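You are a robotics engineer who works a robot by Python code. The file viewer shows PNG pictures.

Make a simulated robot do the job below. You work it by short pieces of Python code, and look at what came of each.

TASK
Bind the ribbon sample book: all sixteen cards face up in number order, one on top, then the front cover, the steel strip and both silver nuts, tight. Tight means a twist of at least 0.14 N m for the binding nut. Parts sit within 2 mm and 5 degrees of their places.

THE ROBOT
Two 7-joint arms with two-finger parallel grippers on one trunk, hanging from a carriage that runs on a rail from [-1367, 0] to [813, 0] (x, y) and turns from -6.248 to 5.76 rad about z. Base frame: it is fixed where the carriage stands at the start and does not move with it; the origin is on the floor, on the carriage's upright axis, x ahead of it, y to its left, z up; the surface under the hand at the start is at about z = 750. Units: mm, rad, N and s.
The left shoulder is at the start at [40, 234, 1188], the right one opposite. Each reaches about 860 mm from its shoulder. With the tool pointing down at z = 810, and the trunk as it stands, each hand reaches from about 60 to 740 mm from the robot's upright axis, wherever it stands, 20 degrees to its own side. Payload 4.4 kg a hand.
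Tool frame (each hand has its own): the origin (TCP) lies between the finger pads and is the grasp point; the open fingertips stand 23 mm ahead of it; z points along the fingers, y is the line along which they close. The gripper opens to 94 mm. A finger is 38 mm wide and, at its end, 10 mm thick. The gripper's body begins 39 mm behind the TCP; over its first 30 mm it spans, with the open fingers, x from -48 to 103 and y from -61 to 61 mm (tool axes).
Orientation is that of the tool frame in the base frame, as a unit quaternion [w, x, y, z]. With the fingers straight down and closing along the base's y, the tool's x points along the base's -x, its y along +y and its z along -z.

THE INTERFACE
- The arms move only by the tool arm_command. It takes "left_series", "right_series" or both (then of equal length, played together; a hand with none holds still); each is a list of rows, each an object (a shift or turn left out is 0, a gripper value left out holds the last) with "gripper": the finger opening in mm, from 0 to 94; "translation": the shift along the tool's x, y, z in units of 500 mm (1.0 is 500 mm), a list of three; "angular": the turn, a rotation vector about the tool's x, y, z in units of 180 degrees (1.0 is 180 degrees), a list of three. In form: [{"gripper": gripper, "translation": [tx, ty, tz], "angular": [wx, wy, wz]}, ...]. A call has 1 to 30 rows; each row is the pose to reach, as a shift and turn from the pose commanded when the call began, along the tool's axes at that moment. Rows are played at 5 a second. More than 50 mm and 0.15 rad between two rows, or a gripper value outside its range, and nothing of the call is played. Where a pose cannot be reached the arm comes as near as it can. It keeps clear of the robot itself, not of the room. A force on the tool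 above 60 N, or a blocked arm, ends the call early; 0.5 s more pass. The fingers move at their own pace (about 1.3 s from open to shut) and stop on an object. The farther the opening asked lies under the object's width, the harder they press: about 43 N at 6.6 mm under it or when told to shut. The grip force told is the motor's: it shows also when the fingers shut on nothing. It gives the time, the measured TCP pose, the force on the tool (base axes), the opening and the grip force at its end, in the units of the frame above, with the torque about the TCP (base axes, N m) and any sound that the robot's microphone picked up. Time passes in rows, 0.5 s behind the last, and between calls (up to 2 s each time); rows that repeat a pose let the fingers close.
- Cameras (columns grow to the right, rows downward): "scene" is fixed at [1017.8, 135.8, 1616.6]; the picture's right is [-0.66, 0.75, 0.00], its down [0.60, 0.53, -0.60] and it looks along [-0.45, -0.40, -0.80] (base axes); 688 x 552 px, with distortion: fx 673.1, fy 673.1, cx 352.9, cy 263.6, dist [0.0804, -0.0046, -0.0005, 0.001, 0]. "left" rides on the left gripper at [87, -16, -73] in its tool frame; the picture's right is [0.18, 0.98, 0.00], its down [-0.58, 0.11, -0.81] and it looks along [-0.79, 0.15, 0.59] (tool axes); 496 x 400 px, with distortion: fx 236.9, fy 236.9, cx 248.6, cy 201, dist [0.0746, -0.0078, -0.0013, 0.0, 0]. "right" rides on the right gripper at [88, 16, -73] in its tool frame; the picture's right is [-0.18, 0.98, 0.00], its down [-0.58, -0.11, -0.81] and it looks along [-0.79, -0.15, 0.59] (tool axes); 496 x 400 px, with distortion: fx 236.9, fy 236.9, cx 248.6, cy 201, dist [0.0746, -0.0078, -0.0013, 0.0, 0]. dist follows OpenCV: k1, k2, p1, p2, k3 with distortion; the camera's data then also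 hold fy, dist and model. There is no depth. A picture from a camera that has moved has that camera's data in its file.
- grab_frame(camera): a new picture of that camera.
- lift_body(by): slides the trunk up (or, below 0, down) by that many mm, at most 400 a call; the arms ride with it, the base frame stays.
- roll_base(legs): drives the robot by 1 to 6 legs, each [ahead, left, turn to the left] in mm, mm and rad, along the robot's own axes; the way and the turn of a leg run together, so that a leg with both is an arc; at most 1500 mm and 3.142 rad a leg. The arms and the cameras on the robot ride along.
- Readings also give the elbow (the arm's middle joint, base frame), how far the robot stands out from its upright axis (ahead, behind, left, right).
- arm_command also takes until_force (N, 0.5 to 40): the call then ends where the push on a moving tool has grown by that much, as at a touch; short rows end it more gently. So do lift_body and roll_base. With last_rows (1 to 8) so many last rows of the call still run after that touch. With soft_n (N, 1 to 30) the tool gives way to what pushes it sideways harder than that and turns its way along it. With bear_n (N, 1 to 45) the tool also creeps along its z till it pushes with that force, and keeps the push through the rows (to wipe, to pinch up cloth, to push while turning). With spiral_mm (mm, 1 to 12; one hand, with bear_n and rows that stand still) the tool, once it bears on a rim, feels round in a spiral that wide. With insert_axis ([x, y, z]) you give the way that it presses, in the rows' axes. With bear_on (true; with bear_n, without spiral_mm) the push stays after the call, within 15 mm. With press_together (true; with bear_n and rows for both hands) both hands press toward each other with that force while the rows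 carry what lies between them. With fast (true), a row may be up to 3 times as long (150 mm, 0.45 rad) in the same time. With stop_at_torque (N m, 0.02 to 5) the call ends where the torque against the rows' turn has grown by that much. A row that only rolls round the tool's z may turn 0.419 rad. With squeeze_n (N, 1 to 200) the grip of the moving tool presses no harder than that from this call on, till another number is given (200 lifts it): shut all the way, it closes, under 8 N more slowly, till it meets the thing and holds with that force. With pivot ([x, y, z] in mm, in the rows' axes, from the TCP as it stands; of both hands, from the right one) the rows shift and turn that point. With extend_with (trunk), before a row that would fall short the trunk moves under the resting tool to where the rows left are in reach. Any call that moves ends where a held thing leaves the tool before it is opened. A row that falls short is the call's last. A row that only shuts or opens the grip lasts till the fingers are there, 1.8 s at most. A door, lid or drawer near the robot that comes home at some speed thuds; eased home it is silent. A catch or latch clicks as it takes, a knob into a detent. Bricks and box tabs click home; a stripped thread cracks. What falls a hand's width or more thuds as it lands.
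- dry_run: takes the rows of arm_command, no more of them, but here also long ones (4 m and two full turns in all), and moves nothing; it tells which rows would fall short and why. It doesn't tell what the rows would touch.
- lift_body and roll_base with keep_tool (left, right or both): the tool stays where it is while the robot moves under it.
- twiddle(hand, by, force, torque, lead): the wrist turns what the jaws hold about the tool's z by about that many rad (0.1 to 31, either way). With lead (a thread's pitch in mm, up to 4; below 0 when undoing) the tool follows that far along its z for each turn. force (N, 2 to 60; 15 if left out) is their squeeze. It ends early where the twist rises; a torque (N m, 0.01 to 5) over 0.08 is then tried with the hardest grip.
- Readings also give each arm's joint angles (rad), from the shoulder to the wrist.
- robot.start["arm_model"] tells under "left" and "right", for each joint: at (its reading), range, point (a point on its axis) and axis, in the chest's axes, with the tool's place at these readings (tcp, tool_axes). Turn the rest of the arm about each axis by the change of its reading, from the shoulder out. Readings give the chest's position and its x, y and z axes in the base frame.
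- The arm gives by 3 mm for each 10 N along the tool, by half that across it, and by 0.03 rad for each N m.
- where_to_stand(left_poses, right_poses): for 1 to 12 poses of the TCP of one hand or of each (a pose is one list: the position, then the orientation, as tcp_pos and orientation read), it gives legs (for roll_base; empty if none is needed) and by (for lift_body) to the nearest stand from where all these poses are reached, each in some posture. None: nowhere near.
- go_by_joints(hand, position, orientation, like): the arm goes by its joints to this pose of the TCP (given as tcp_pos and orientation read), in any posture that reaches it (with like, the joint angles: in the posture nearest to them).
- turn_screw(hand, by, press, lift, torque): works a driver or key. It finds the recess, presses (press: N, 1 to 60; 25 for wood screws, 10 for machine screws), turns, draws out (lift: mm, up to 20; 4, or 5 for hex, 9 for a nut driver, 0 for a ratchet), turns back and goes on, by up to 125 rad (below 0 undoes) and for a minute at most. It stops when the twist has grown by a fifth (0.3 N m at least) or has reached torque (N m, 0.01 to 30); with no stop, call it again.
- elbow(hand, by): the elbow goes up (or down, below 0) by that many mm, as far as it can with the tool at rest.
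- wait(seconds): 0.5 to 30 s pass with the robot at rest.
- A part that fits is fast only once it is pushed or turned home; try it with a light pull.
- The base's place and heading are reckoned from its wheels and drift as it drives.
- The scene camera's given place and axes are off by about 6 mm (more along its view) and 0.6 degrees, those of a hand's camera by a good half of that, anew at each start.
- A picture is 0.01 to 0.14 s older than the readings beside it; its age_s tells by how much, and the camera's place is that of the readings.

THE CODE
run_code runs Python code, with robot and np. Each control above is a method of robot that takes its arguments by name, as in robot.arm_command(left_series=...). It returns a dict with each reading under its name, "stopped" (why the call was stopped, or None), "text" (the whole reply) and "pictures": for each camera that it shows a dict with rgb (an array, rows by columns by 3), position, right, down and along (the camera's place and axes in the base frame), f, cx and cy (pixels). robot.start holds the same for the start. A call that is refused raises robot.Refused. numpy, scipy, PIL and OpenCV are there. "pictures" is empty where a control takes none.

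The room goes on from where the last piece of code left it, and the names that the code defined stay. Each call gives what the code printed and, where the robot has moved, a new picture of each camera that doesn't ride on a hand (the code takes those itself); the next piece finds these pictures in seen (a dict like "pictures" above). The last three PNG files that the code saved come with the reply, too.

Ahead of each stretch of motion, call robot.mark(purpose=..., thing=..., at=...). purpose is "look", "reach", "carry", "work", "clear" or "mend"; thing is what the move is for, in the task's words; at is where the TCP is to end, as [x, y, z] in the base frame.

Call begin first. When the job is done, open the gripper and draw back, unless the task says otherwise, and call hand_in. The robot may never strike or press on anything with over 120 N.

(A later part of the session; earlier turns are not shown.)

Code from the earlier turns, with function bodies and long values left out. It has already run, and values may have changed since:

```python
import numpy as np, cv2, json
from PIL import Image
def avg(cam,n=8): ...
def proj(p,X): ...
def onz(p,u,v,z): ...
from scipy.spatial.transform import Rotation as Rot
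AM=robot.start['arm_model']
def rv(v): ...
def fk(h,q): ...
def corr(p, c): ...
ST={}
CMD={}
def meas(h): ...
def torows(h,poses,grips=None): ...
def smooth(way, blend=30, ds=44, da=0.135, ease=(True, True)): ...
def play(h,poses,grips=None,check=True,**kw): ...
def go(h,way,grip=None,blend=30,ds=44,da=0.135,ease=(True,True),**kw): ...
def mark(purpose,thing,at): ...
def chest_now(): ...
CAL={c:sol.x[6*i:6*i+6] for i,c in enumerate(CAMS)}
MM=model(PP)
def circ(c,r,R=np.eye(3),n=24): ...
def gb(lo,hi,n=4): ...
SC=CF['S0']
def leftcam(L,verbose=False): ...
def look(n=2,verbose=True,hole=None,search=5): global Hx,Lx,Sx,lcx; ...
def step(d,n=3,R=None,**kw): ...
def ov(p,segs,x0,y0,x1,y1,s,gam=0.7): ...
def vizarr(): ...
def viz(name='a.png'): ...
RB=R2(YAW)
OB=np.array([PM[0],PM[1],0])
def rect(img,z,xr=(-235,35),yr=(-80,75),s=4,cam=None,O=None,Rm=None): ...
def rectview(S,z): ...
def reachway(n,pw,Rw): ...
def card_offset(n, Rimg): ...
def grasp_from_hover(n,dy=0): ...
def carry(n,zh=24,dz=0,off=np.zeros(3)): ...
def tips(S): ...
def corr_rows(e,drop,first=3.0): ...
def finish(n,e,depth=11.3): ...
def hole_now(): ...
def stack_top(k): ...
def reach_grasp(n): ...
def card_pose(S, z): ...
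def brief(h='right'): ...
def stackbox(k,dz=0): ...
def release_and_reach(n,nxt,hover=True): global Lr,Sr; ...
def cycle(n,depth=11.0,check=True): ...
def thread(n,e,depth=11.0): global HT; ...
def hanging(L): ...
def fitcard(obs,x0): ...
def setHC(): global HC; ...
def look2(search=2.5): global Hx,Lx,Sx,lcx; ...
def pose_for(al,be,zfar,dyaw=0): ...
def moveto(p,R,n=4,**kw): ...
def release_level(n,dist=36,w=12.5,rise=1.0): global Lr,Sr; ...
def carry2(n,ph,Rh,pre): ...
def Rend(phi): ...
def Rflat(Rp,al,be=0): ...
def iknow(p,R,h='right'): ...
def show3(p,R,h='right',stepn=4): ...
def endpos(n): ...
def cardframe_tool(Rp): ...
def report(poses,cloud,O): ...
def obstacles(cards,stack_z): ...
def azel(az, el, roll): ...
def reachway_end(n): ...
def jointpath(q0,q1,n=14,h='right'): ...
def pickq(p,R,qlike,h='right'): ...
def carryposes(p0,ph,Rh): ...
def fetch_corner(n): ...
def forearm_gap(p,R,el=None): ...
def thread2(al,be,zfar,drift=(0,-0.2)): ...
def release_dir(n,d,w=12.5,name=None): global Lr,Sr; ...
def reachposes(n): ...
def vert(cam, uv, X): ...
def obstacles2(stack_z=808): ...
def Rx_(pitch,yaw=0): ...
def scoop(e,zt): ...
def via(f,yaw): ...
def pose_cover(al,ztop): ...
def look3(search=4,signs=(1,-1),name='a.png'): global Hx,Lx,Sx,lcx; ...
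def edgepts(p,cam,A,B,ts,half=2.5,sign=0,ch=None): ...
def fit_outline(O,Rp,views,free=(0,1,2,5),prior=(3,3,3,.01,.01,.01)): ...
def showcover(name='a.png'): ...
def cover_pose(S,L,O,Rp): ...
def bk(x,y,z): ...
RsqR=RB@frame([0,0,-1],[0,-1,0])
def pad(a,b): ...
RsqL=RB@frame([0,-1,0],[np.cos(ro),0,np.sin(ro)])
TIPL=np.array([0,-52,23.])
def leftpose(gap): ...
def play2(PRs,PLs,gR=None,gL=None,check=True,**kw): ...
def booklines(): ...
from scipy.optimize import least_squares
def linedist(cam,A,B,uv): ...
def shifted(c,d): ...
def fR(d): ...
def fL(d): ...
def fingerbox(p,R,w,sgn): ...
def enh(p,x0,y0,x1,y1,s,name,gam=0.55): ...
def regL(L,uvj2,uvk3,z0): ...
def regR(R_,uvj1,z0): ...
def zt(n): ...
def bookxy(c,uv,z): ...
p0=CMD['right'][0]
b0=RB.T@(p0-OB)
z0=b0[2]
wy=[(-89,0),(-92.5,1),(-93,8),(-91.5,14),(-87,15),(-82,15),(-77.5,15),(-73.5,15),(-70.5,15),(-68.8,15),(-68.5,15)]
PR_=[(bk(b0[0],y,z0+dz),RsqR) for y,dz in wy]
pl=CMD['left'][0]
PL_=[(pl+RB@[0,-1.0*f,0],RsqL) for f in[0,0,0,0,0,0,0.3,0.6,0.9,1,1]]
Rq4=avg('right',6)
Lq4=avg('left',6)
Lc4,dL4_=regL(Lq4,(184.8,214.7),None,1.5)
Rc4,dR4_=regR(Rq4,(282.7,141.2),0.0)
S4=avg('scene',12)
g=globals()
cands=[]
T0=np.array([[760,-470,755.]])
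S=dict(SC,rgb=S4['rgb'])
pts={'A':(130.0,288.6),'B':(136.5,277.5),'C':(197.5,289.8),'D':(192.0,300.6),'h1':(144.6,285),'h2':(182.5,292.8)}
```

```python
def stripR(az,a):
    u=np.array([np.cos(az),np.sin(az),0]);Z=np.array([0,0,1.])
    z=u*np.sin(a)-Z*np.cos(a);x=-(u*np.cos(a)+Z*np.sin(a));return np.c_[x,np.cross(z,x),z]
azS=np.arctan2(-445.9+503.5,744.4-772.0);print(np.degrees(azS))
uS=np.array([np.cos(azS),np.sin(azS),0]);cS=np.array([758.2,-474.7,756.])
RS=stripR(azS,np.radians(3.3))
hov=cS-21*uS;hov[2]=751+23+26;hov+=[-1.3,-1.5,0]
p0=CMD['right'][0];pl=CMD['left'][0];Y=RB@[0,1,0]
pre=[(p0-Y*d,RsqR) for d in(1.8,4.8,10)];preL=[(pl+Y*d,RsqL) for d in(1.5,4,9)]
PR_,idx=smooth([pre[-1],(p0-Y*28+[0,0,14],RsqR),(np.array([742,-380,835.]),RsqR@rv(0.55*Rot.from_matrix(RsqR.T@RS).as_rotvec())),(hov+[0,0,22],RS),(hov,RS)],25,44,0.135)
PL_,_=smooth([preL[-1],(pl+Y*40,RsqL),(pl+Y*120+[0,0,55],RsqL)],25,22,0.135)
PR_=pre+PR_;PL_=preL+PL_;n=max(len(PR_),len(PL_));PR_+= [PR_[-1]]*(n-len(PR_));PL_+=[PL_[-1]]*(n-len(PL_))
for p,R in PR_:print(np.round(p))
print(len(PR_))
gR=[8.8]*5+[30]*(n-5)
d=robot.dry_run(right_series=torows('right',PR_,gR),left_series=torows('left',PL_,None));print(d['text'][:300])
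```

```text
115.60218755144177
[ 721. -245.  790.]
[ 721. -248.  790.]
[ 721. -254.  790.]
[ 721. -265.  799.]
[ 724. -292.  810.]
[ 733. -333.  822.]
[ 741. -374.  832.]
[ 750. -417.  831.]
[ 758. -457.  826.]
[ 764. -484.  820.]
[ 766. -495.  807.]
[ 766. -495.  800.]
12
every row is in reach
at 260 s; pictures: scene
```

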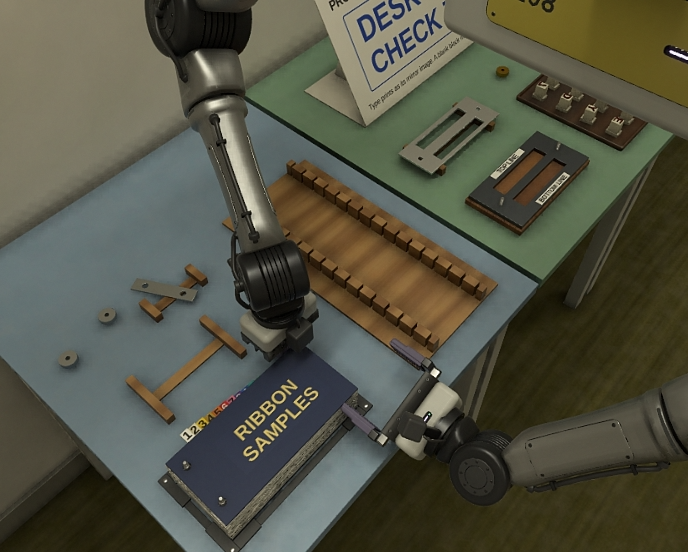

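```python
def track(h,poses,q0=None):
    c,Rch=chest_now();q=np.array(ST[h+'_joint angles'] if q0 is None else q0,float);out=[]
    for p,R in poses:
        pt=Rch.T@(p-c);Rt=Rch.T@R
        for it in range(30):
            P,Rr,pts,axs=fk(h,q);e=np.r_[(pt-P)/300,Rot.from_matrix(Rt@Rr.T).as_rotvec()]
            J=np.r_[np.cross(axs,P-pts).T/300,axs.T];q=q+np.linalg.pinv(J)@e*0.7
        out.append((q.copy(),Rch@fk(h,q)[2][3]+c))
    return out
print(AM['right']['range'])
for (q,E),(p,R) in zip(track('right',PR_),PR_):print(p.round(),q.round(2),E.round())
q1=track('right',PR_)[-1][0]
RP=RsqR
path=[(np.array(p,float),RP) for p in[(800,-420,860),(924,-197,860),(924,-197,833),(900,-350,860),(845,-498,790),(845,-498,776),(924,-208,850),(924,-478,776),(924,-144,850)]]
for (q,E),(p,R) in zip(track('right',path,q1),path):print(p.round(),q.round(2),E.round())
```

```text
[[-1.15192, 2.96706], [-0.40143, 2.56563], [-2.56563, 2.56563], [0.03491, 2.51327], [-2.86234, 2.86234], [-2.00713, 2.00713], [-3.00197, 3.00197]]
[ 721. -245.  790.] [ 0.19  0.79 -1.27  1.73  0.46 -1.05 -0.46] [ 588. -480. 1138.]
[ 721. -248.  790.] [ 0.18  0.8  -1.27  1.73  0.46 -1.05 -0.46] [ 588. -482. 1139.]
[ 721. -254.  790.] [ 0.18  0.81 -1.27  1.73  0.47 -1.04 -0.46] [ 587. -485. 1142.]
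[ 721. -265.  799.] [ 0.18  0.85 -1.26  1.76  0.48 -1.03 -0.47] [ 586. -495. 1151.]
[ 724. -292.  810.] [ 0.2   0.92 -1.27  1.79  0.53 -1.   -0.54] [ 586. -513. 1170.]
[ 733. -333.  822.] [ 0.24  1.01 -1.28  1.78  0.62 -0.92 -0.7 ] [ 589. -535. 1199.]
[ 741. -374.  832.] [ 0.28  1.09 -1.31  1.76  0.73 -0.84 -0.89] [ 590. -552. 1225.]
[ 750. -417.  831.] [ 0.31  1.14 -1.33  1.68  0.86 -0.75 -1.1 ] [ 591. -561. 1242.]
[ 758. -457.  826.] [ 0.35  1.16 -1.36  1.58  1.01 -0.68 -1.33] [ 594. -565. 1250.]
[ 764. -484.  820.] [ 0.37  1.16 -1.37  1.48  1.13 -0.64 -1.52] [ 597. -565. 1251.]
[ 766. -495.  807.] [ 0.37  1.13 -1.38  1.41  1.19 -0.62 -1.62] [ 600. -560. 1243.]
[ 766. -495.  800.] [ 0.36  1.11 -1.38  1.38  1.2  -0.61 -1.64] [ 602. -556. 1237.]
[ 800. -420.  860.] [ 0.41  1.13 -1.3   1.68  0.91 -0.87 -0.83] [ 609. -560. 1247.]
[ 924. -197.  860.] [ 0.61  0.6  -1.28  1.48  0.81 -1.23 -0.66] [ 721. -418. 1152.]
[ 924. -197.  833.] [ 0.59  0.56 -1.29  1.38  0.8  -1.17 -0.69] [ 720. -406. 1143.]
[ 900. -350.  860.] [ 0.55  0.88 -1.24  1.5   0.95 -1.06 -0.88] [ 671. -504. 1198.]
[ 845. -498.  790.] [ 0.42  0.96 -1.24  1.15  1.2  -0.74 -1.31] [ 634. -523. 1200.]
[ 845. -498.  776.] [ 0.42  0.92 -1.24  1.09  1.21 -0.72 -1.35] [ 637. -514. 1190.]
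[ 924. -208.  850.] [ 0.67  0.62 -1.39  1.44  0.86 -1.15 -0.64] [ 731. -424. 1164.]
[ 924. -478.  776.] [ 0.6   0.75 -1.33  0.82  1.34 -0.77 -1.48] [ 700. -466. 1176.]
[ 924. -144.  850.] [ 0.84  0.5  -1.66  1.41  0.94 -1.08 -0.45] [ 780. -383. 1182.]
at 260 s; pictures: none, as the robot has not moved
```

```python
mark('reach','steel strip',hov)
r=play2(PR_,PL_,gR,None)
brief('right');brief('left')
Rs1=avg('right',8);Ls1=avg('left',6);Ss1=avg('scene',8)
enh(Rs1,0,0,496,300,3,'r.png',0.75);enh(Ls1,0,0,496,300,2,'l.png',0.8)
Image.fromarray(rectview(dict(SC,rgb=Ss1['rgb']),809.7)).save('s1.png')
```

```text
t=263.1 stop=None p=[ 765.8 -497.2  800.5] err=[-0.17 -2.06  0.5 ] w=30.0 gf=0.1 F=[0.4, 0.6, 0.9] T=[-0.03, 0.01, 0.03] el=[599.9, -557.5, 1238.1] 
t=263.1 stop=None p=[685.4  20.1 866.3] err=[ 0.11 -0.56  0.14] w=93.9 gf=0.1 F=[0.6, -0.7, -0.2] T=[-0.02, 0.02, 0.02] el=[494.9, 363.4, 1059.7]
at 263 s; pictures: scene, r.png, l.png, s1.png
```

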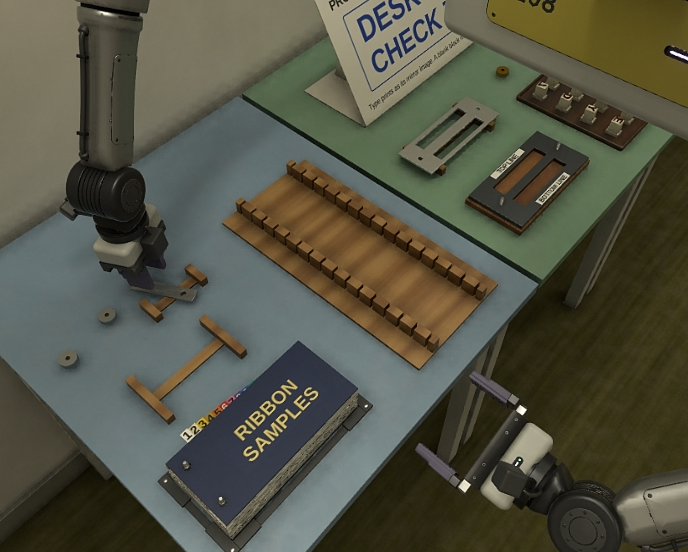

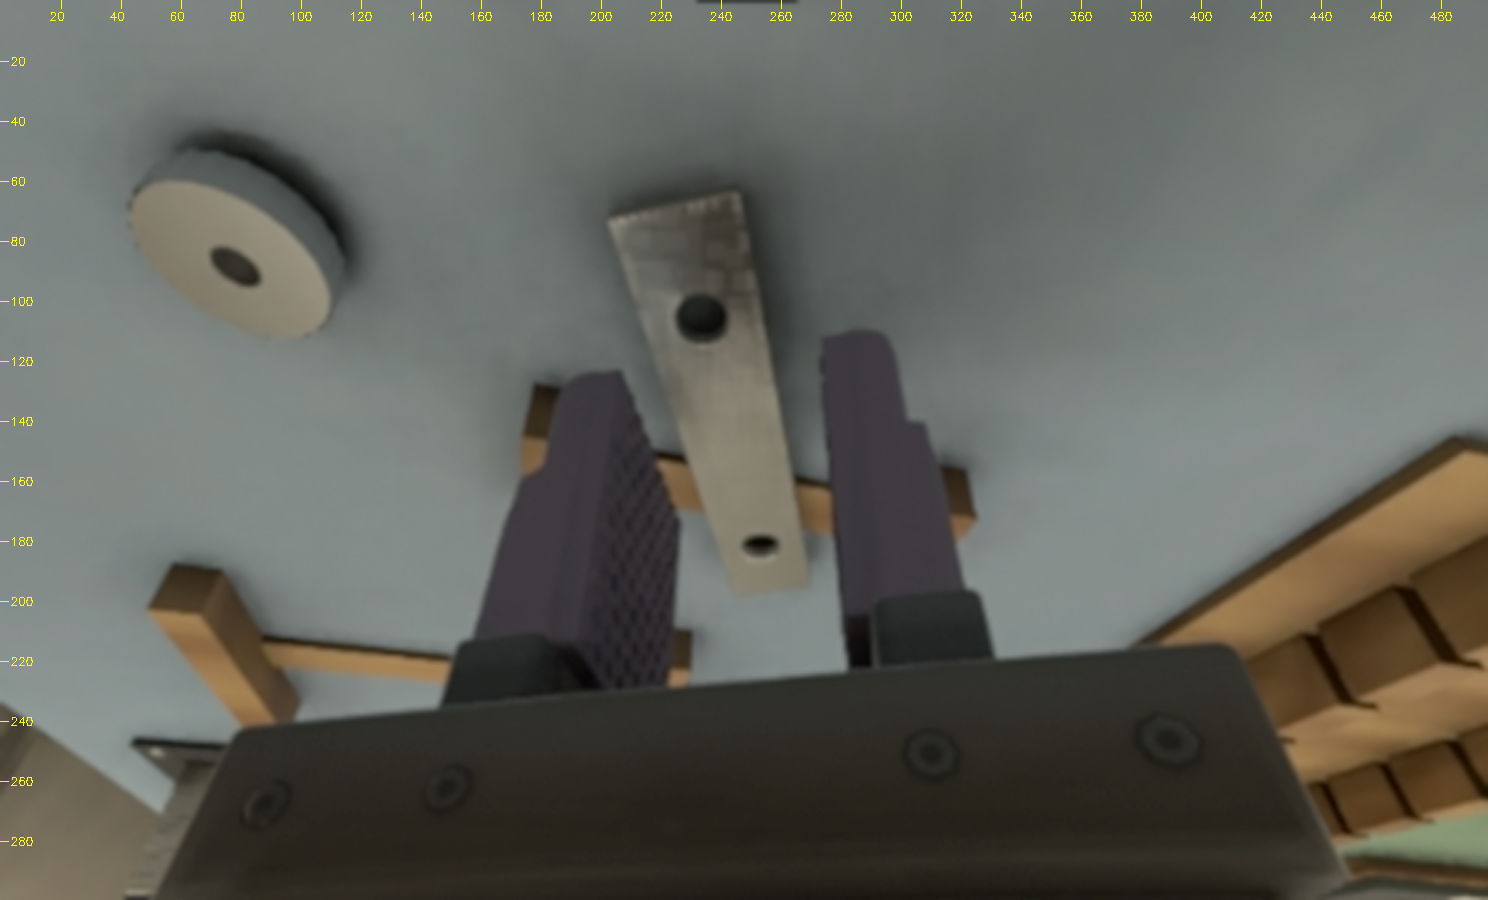

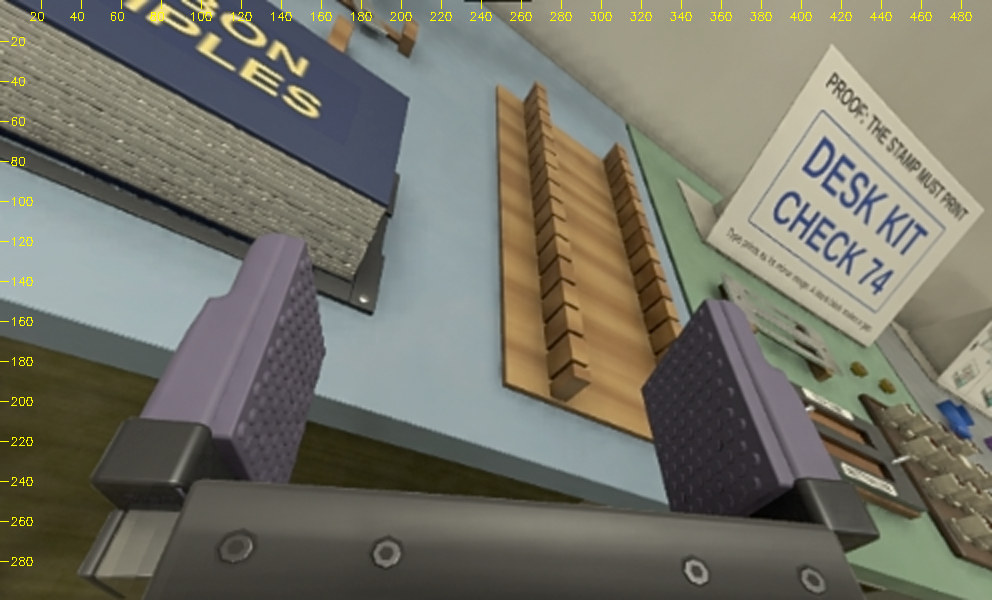

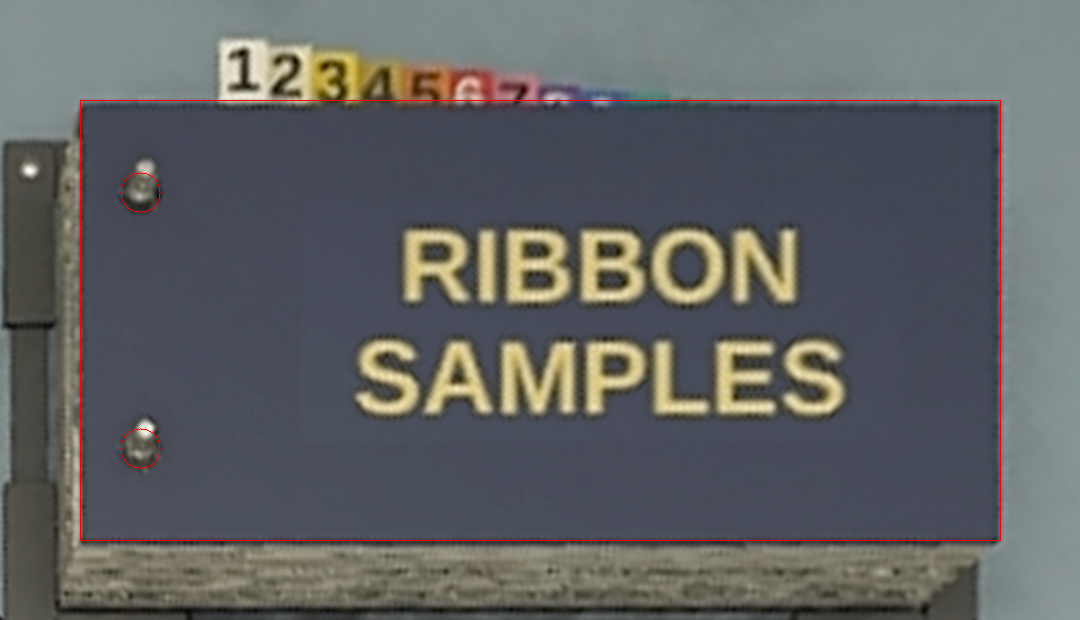

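```python
enh(Rs1,165,50,285,135,12,'a.png',0.75);enh(Rs1,205,135,335,215,11,'b.png',0.75);enh(Rs1,30,30,130,125,11,'c.png',0.75)
```

```text
at 263 s; pictures: a.png, b.png, c.png
```

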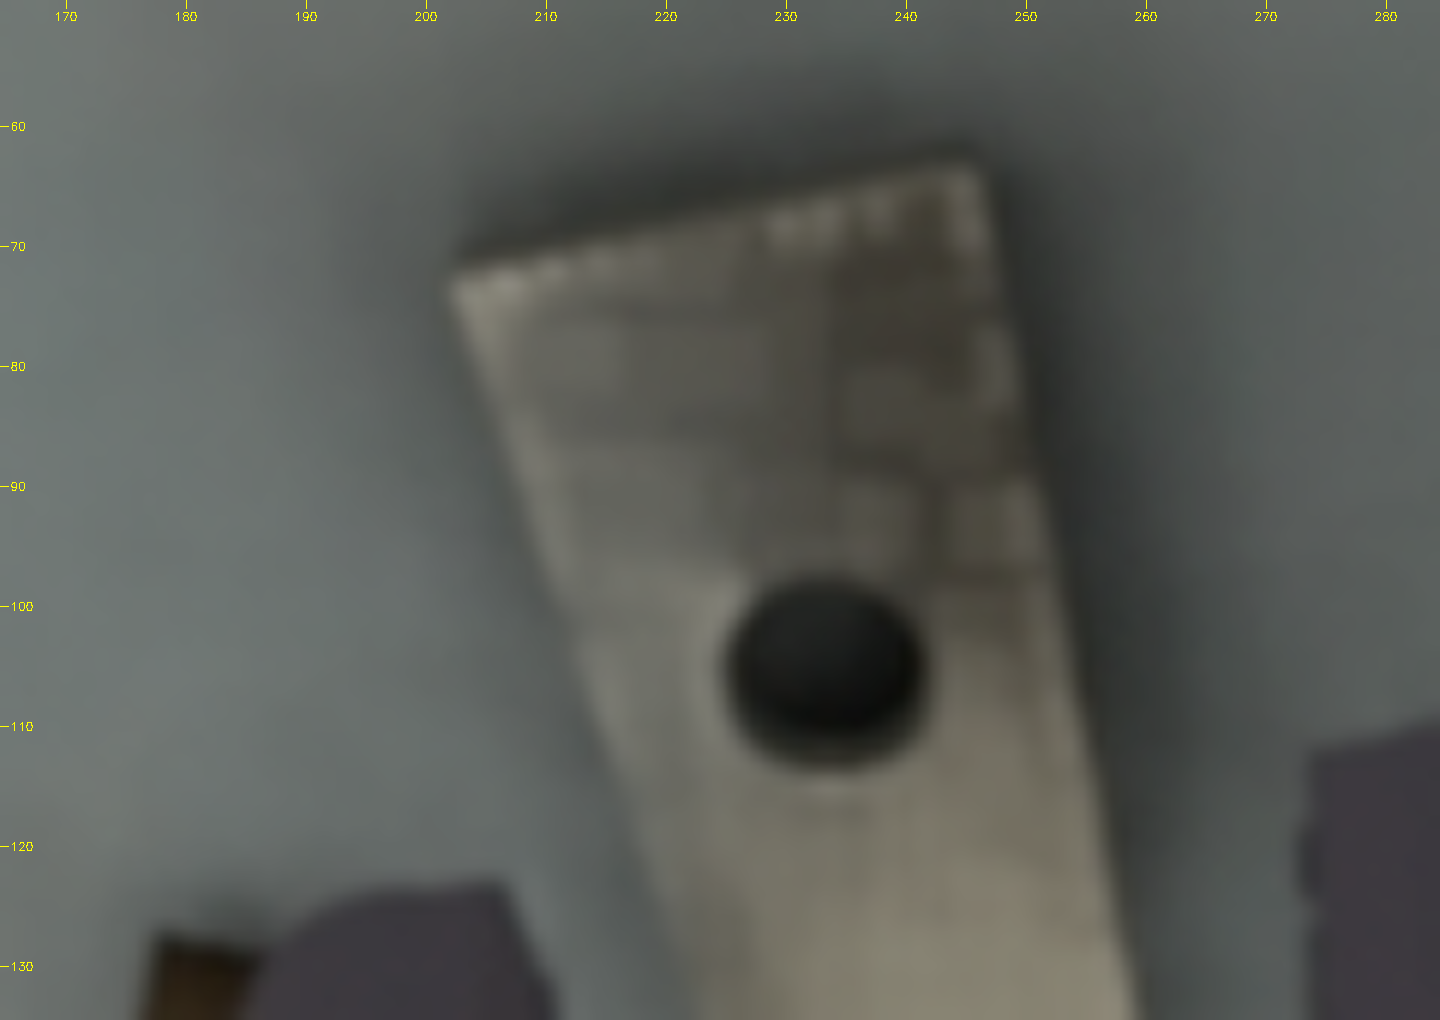

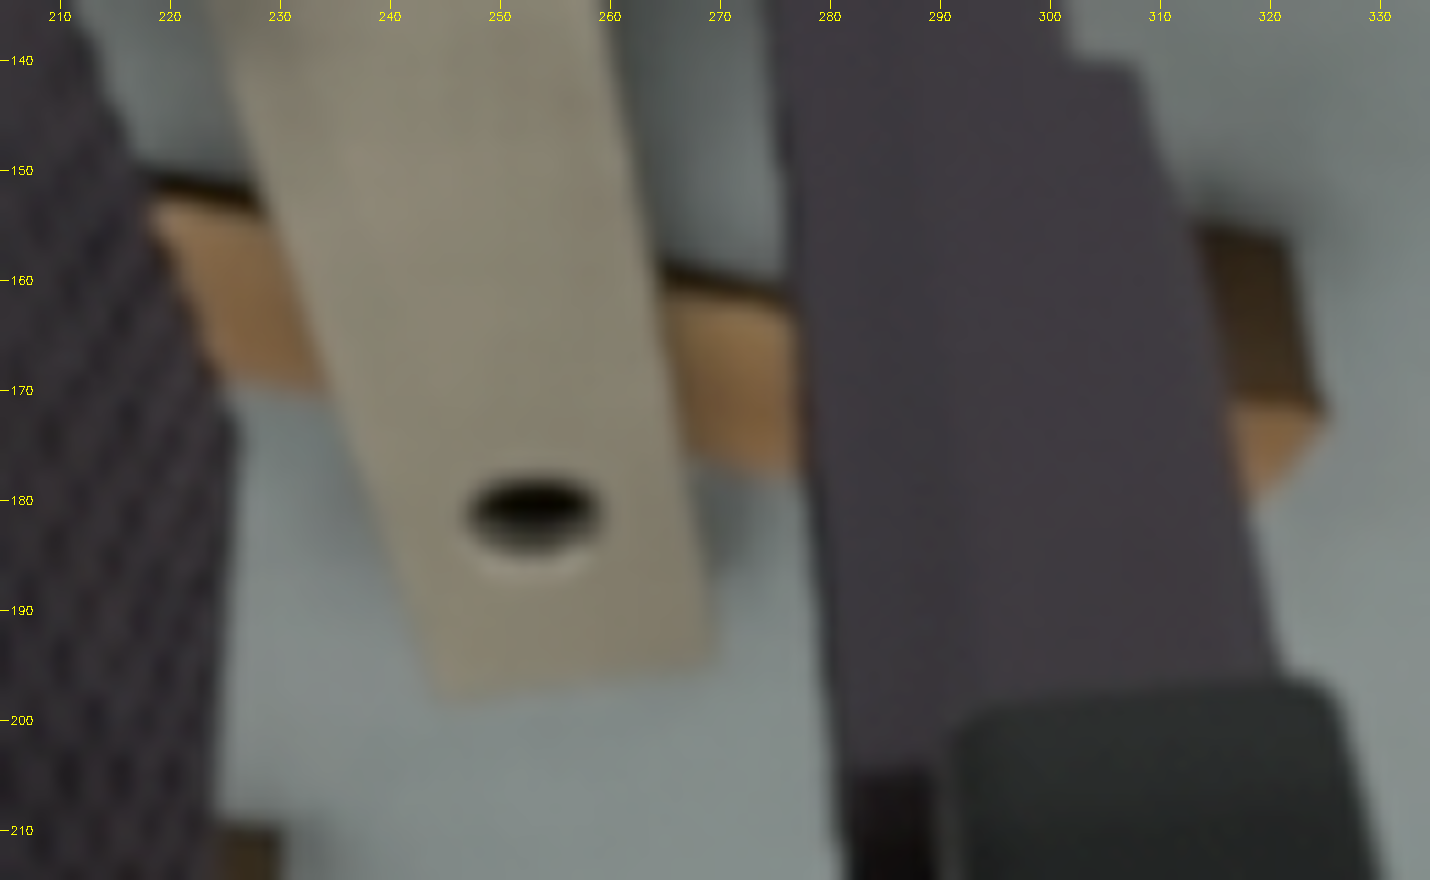

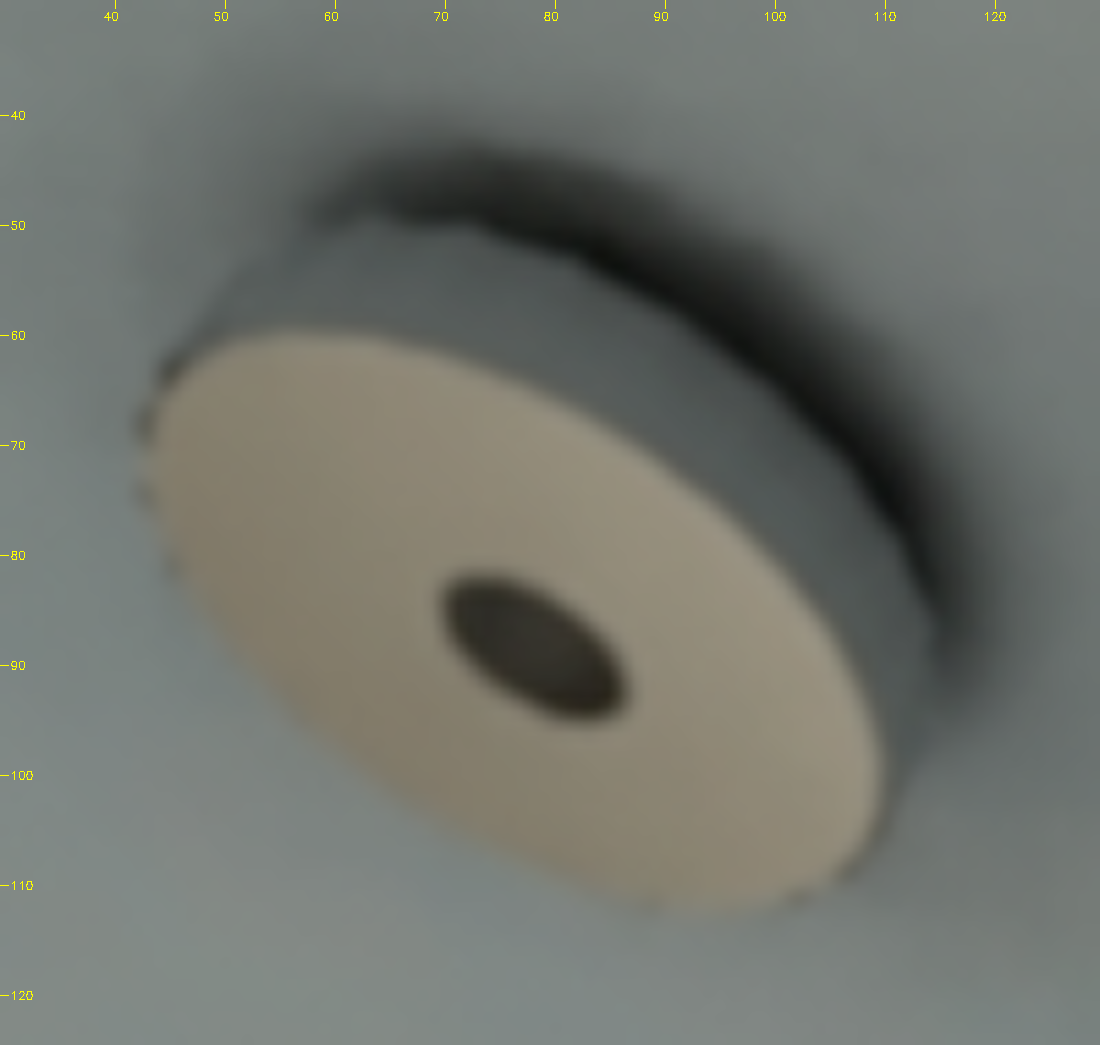

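```python
Rc=corr(Rs1,CAL['right']);S=dict(SC,rgb=S4['rgb'])
obsS={'A':(130.0,288.4),'B':(136.5,277.5),'C':(197.5,289.8),'D':(192.0,300.4),'h1':(144.6,285),'h2':(182.5,292.8),'L3':(144,297.3),'R3':(189.3,263),'n2':(106.8,315.2)}
obsR={'A':(201.8,72.8),'B':(246.2,63.2),'C':(269.7,195.3),'D':(244.3,198.5),'h1':(233.4,105.6),'h2':(253.0,182.3),'R3':(325.3,172),'R3b':(321.5,156.5),'n2':(78.2,88.3)}
def stripM(x):
    c=x[:3];Rm=rv([0,0,x[3]])@rv([0,-x[4],0])@rv([x[5],0,0]);L,W=x[6:8]
    P={'A':(-L/2,-W/2),'B':(-L/2,W/2),'C':(L/2,W/2),'D':(L/2,-W/2),'h1':(-32,0),'h2':(32,0)}
    M={k:c+Rm@[a,b,0] for k,(a,b) in P.items()}
    M['L3']=np.array([x[14],x[15],766]);M['R3']=np.array([x[16],x[17],766]);M['R3b']=np.array([x[16],x[17],751]);M['n2']=x[18:21]
    return M,Rm
def f(x):
    M,_=stripM(x);c=corr(shifted(Rc,x[8:11]),np.r_[0,0,0,x[11:14]]);r=[]
    for k,uv in obsS.items():r+=list(proj(S,M[k])[0]-uv)
    for k,uv in obsR.items():r+=list(proj(c,M[k])[0]-uv)
    r+=list((x[8:11]-[2.5,2,0])/2*0.4)+list(x[11:14]/0.004*0.4)+[(min(M['A'][2],M['B'][2])-753)*0.5]
    return np.array(r)
x0=np.r_[758,-474,756,azS,0.06,0,104,22,2.5,2,0,0,0,0,790.5,-477,703,-476,MM['n2']]
print(proj(S,MM['n2']))
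s=least_squares(f,x0,x_scale=[1,1,1,.01,.01,.01,1,1,1,1,1,.01,.01,.01,1,1,1,1,1,1,1]);xs=s.x;print(xs.round(3),np.degrees(xs[3:6]),s.fun.round(1))
MS,RmS=stripM(xs);print(MS)
Rcs=corr(shifted(Rc,xs[8:11]),np.r_[0,0,0,xs[11:14]])
for nm,uv,z in[('bar near bottom',(222,150.3),751),('bar near bottom',(272,159.6),751)]:print(nm,onz(Rcs,*uv,z))
for z in(753.5,754,755):print(z,[onz(Rcs,*uv,z).round(1) for uv in[(222,153),(272,162),(228,170),(272,177.3)]])
n2=xs[18:21]
sg=[circ(n2,14),circ(n2,3.2),circ(n2-[0,0,7],14)]
Image.fromarray(ov(Rcs,sg,30,30,130,125,10,0.75)).save('c.png')
sg=[circ(MS['h1'],4.75),circ(MS['h2'],4.75),[MS[k] for k in'ABCDA'],[MS['L3'],MS['L3']-[0,0,15]]]
Image.fromarray(ov(Rcs,sg,165,50,335,215,7,0.75)).save('a.png')
```

```text
[[106.29 314.19]]
[ 758.59 -473.36  756.94    2.02    0.06   -0.04  103.24   21.7    -0.66    0.12   -0.07    0.      0.     -0.    790.51 -476.91  702.93 -475.74  845.17
 -495.57  761.51] [115.62   3.43  -2.16] [ 0.  -0.1  0.1  0.2 -0.2 -0.1 -0.6  0.2  0.2  0.2  0.2 -0.   0.  -0.   0.1  0.   0.1 -0.   0.1 -0.2 -0.1  0.   0.2 -0.1 -0.1  0.3  0.1  0.4  0.  -0.5 -0.1
  0.4  0.  -0.5 -0.  -0.  -0.6 -0.4 -0.   0.2  0.3 -0.   0.2]
{'A': array([ 790.65, -515.15,  754.26]), 'B': array([ 771.08, -524.48,  753.44]), 'C': array([ 726.53, -431.56,  759.62]), 'D': array([ 746.1 , -422.23,  760.44]), 'h1': array([ 772.4 , -502.16,  755.02]), 'h2': array([ 744.78, -444.55,  758.86]), 'L3': array([ 790.51, -476.91,  766.  ]), 'R3': array([ 702.93, -475.74,  766.  ]), 'R3b': array([ 702.93, -475.74,  751.  ]), 'n2': array([ 845.17, -495.57,  761.51])}
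bar near bottom [ 772.44 -463.55  751.  ]
bar near bottom [ 735.78 -463.6   751.  ]
753.5 [array([ 772.3, -463.5,  753.5]), array([ 736. , -463.8,  753.5]), array([ 765. , -447. ,  753.5]), array([ 730. , -447.2,  753.5])]
754 [array([ 772.4, -464.1,  754. ]), array([ 736.2, -464.3,  754. ]), array([ 765.1, -447.6,  754. ]), array([ 730.2, -447.8,  754. ])]
755 [array([ 772.5, -465.1,  755. ]), array([ 736.6, -465.3,  755. ]), array([ 765.2, -448.8,  755. ]), array([ 730.7, -448.9,  755. ])]
at 263 s; pictures: c.png, a.png
```

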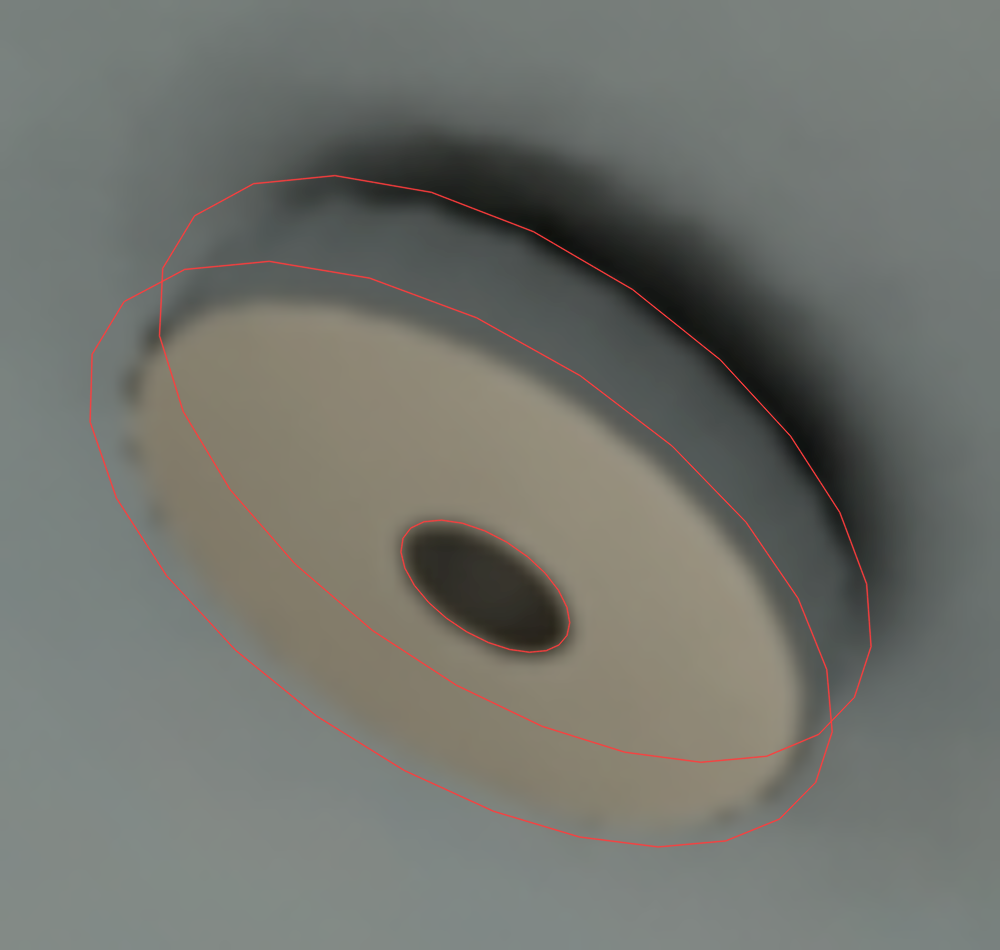

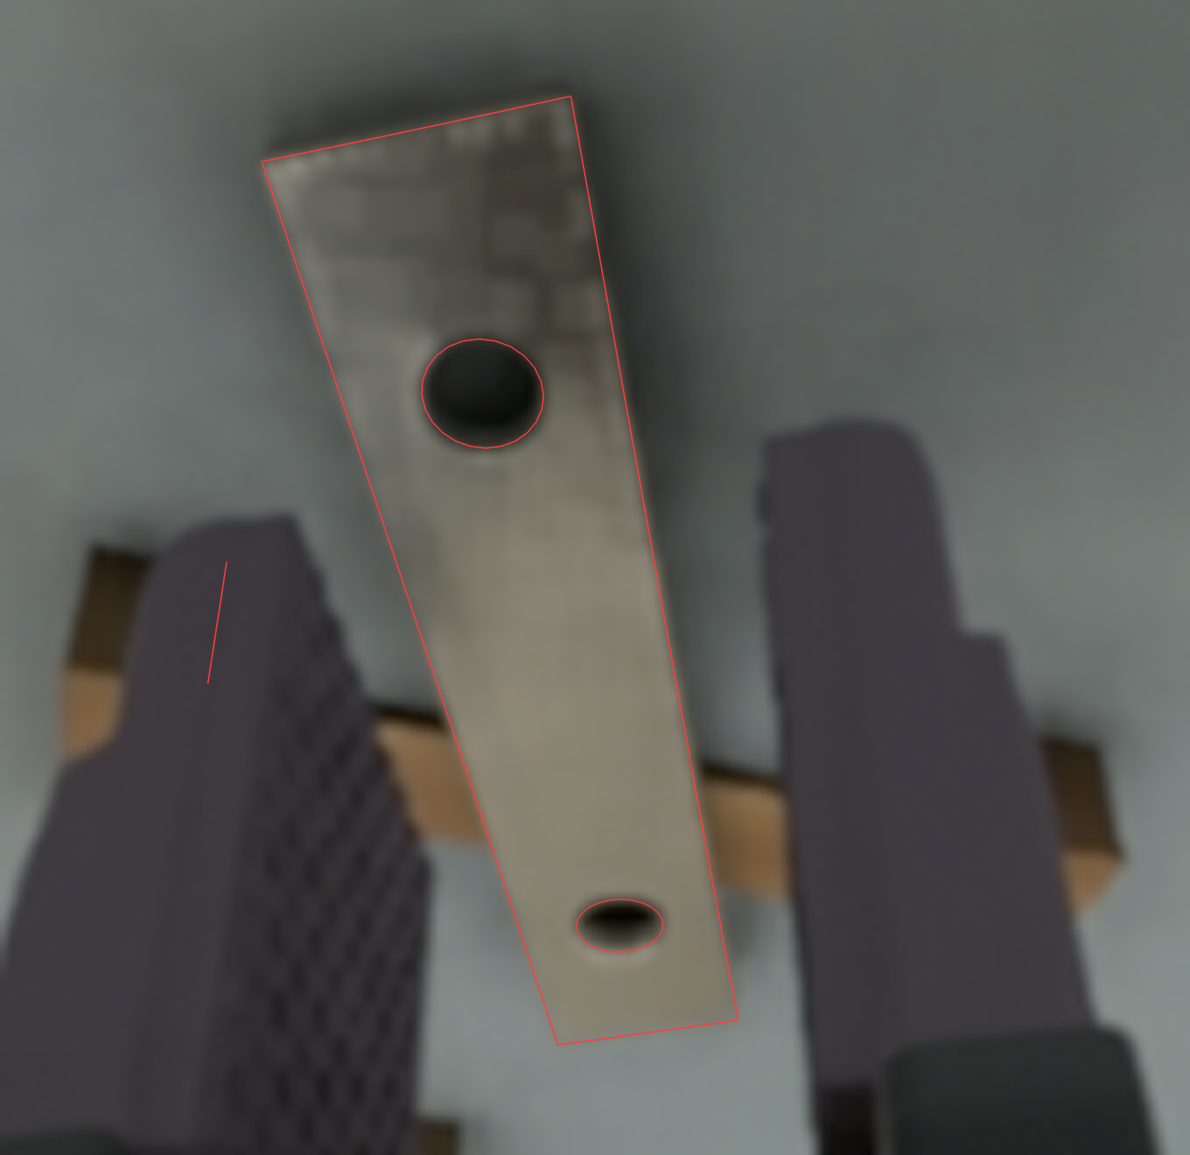

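```python
ptrue=meas('right')[0]+xs[8:11];off=ptrue-CMD['right'][0];print('true-cmd',off)
uS=np.array([np.cos(xs[3]),np.sin(xs[3]),0]);nS=np.array([uS[1],-uS[0],0])
g=xs[:3]-24.3*uS-1.3*nS;g[2]=775.1
gc=g-off;p0=CMD['right'][0];print(g,gc-p0)
mark('reach','steel strip',g)
d=gc-p0
P=[(p0+d*[a,a,b],RS) for a,b in[(0.7,0.12),(1,0.35),(1,0.65),(1,0.88),(1,1),(1,1)]]
r=play('right',P,[30]*6,until_force=8);brief()
if not r['stopped']:
    r=play('right',[CMD['right']],[0],check=False,squeeze_n=35);brief()
Rs2=avg('right',6);enh(Rs2,130,80,370,260,5,'r.png',0.75)
```

```text
true-cmd [-0.83 -1.94  0.43]
[ 767.92 -495.83  775.1 ] [  2.78   1.25 -25.33]
t=264.6 stop=None p=[ 767.  -494.8  773.3] err=[-1.76 -0.91 -1.37] w=30.0 gf=0.0 F=[0.0, -0.6, 0.7] T=[0.02, -0.02, 0.0] el=[602.8, -544.8, 1216.1] 
t=265.7 stop=None p=[ 767.4 -494.9  774.1] err=[-1.36 -1.01 -0.57] w=21.0 gf=32.9 F=[-1.5, 0.4, -0.4] T=[-0.04, -0.02, 0.0] el=[606.0, -543.4, 1214.7]
at 266 s; pictures: scene, r.png
```

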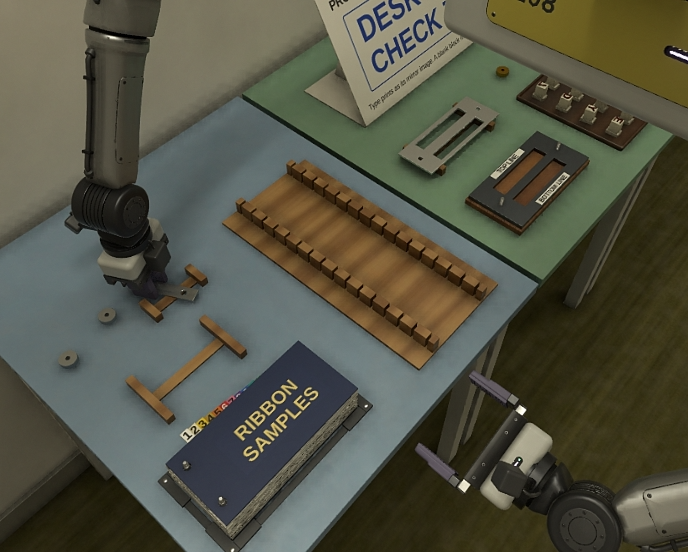

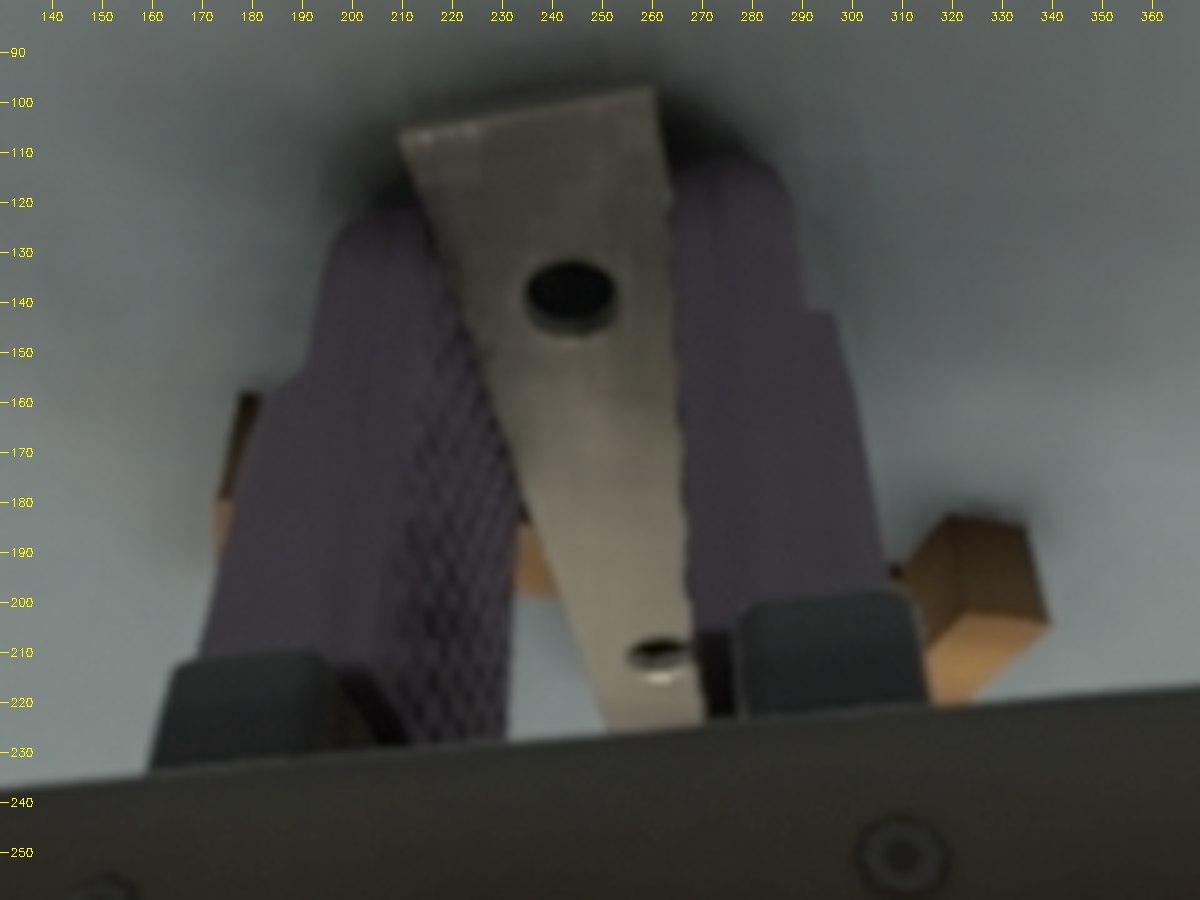

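```python
p0=CMD['right'][0];hv=bk(0,-23.5,870)
wRS=Rot.from_matrix(RS.T@RsqR).as_rotvec()
way=[(p0+[0,0,32],RS),(np.array([815,-410,868.]),RS@rv(wRS*0.5)),(hv+[-22,-45,6],RsqR),(hv,RsqR)]
mark('carry','steel strip',hv)
r=go('right',way,blend=30,ds=42);brief()
Rs3=avg('right',8);Ss3=avg('scene',8)
enh(Rs3,0,0,496,300,3,'r.png',0.75);enh(Ss3,110,400,280,552,7,'s.png',0.7)
```

```text
t=268.5 stop=None p=[ 923.4 -203.1  872.4] err=[-0.73 -3.33  2.4 ] w=21.0 gf=33.0 F=[-0.1, -1.2, -0.2] T=[-0.04, 0.01, 0.0] el=[720.6, -424.2, 1156.3]
at 269 s; pictures: scene, r.png, s.png
```

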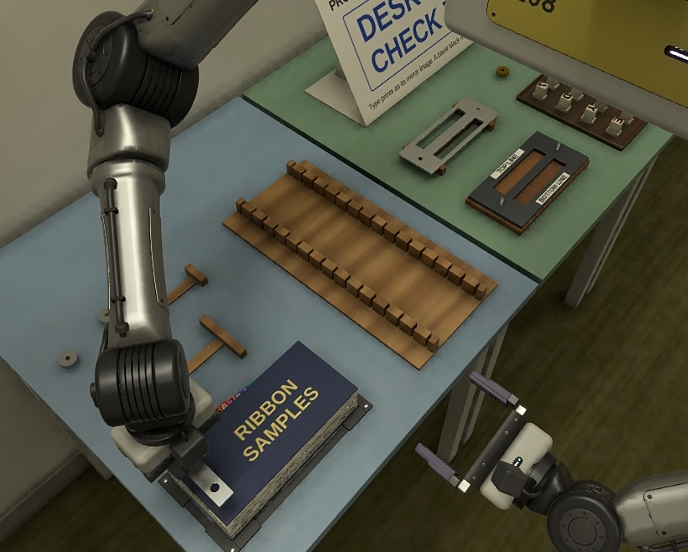

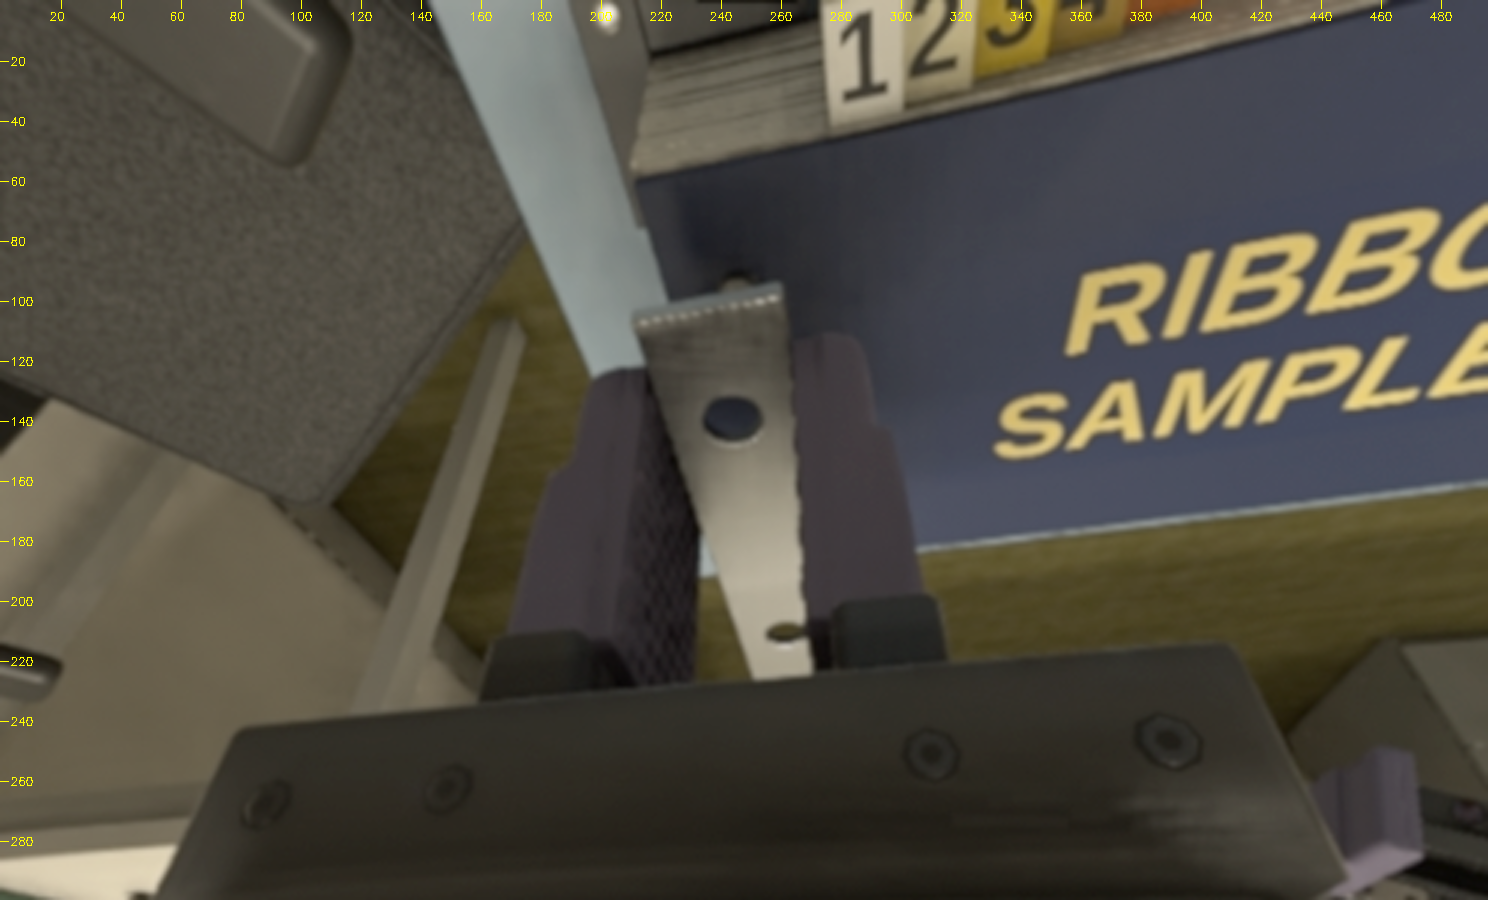

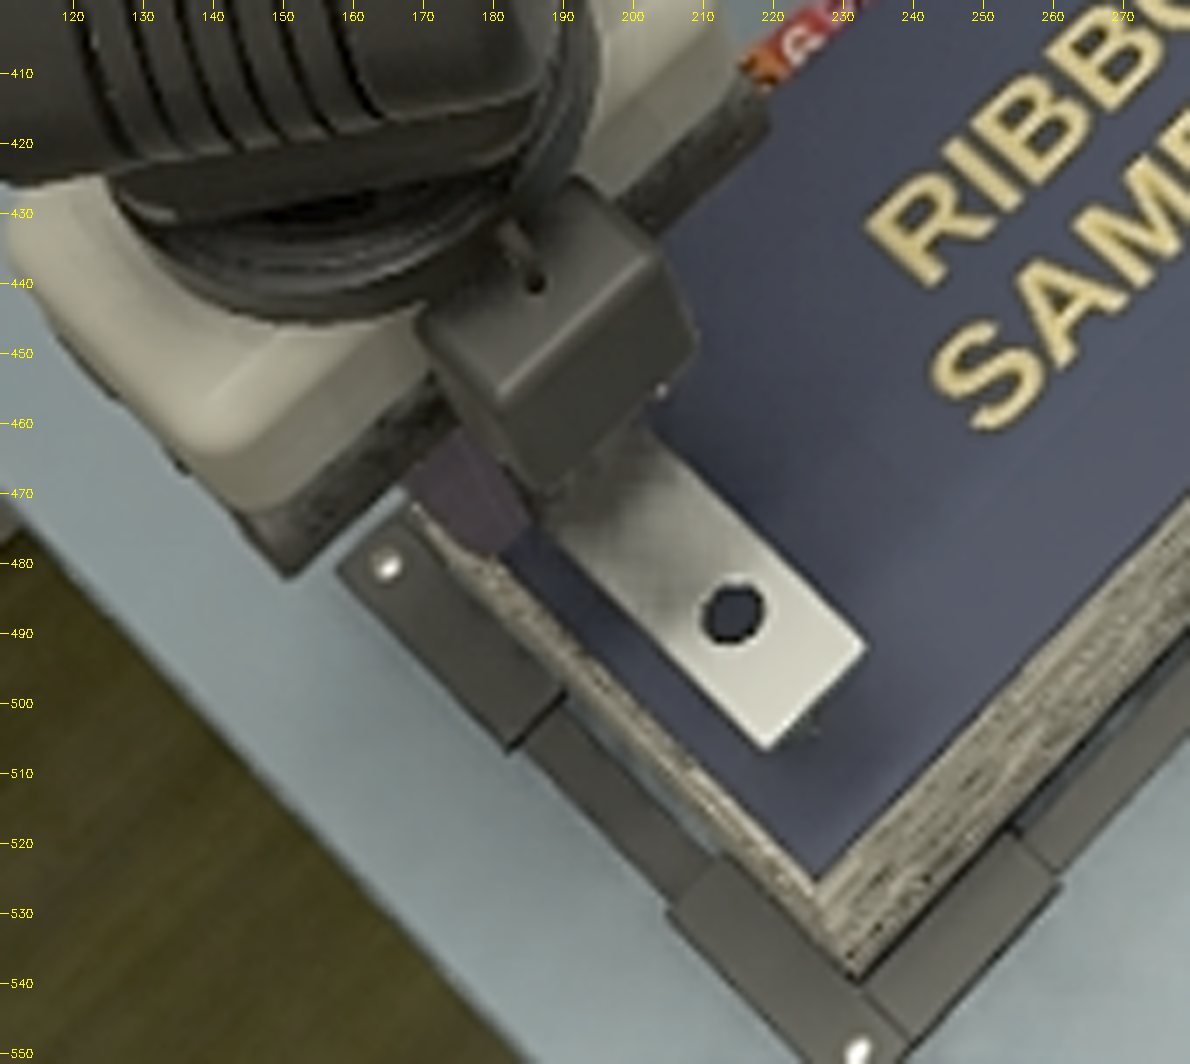

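```python
enh(Rs3,185,0,300,110,11,'a.png',0.65);enh(Rs3,200,88,285,160,14,'b.png',0.7);enh(Rs3,225,175,325,232,13,'c.png',0.7)
```

```text
at 269 s; pictures: a.png, b.png, c.png
```

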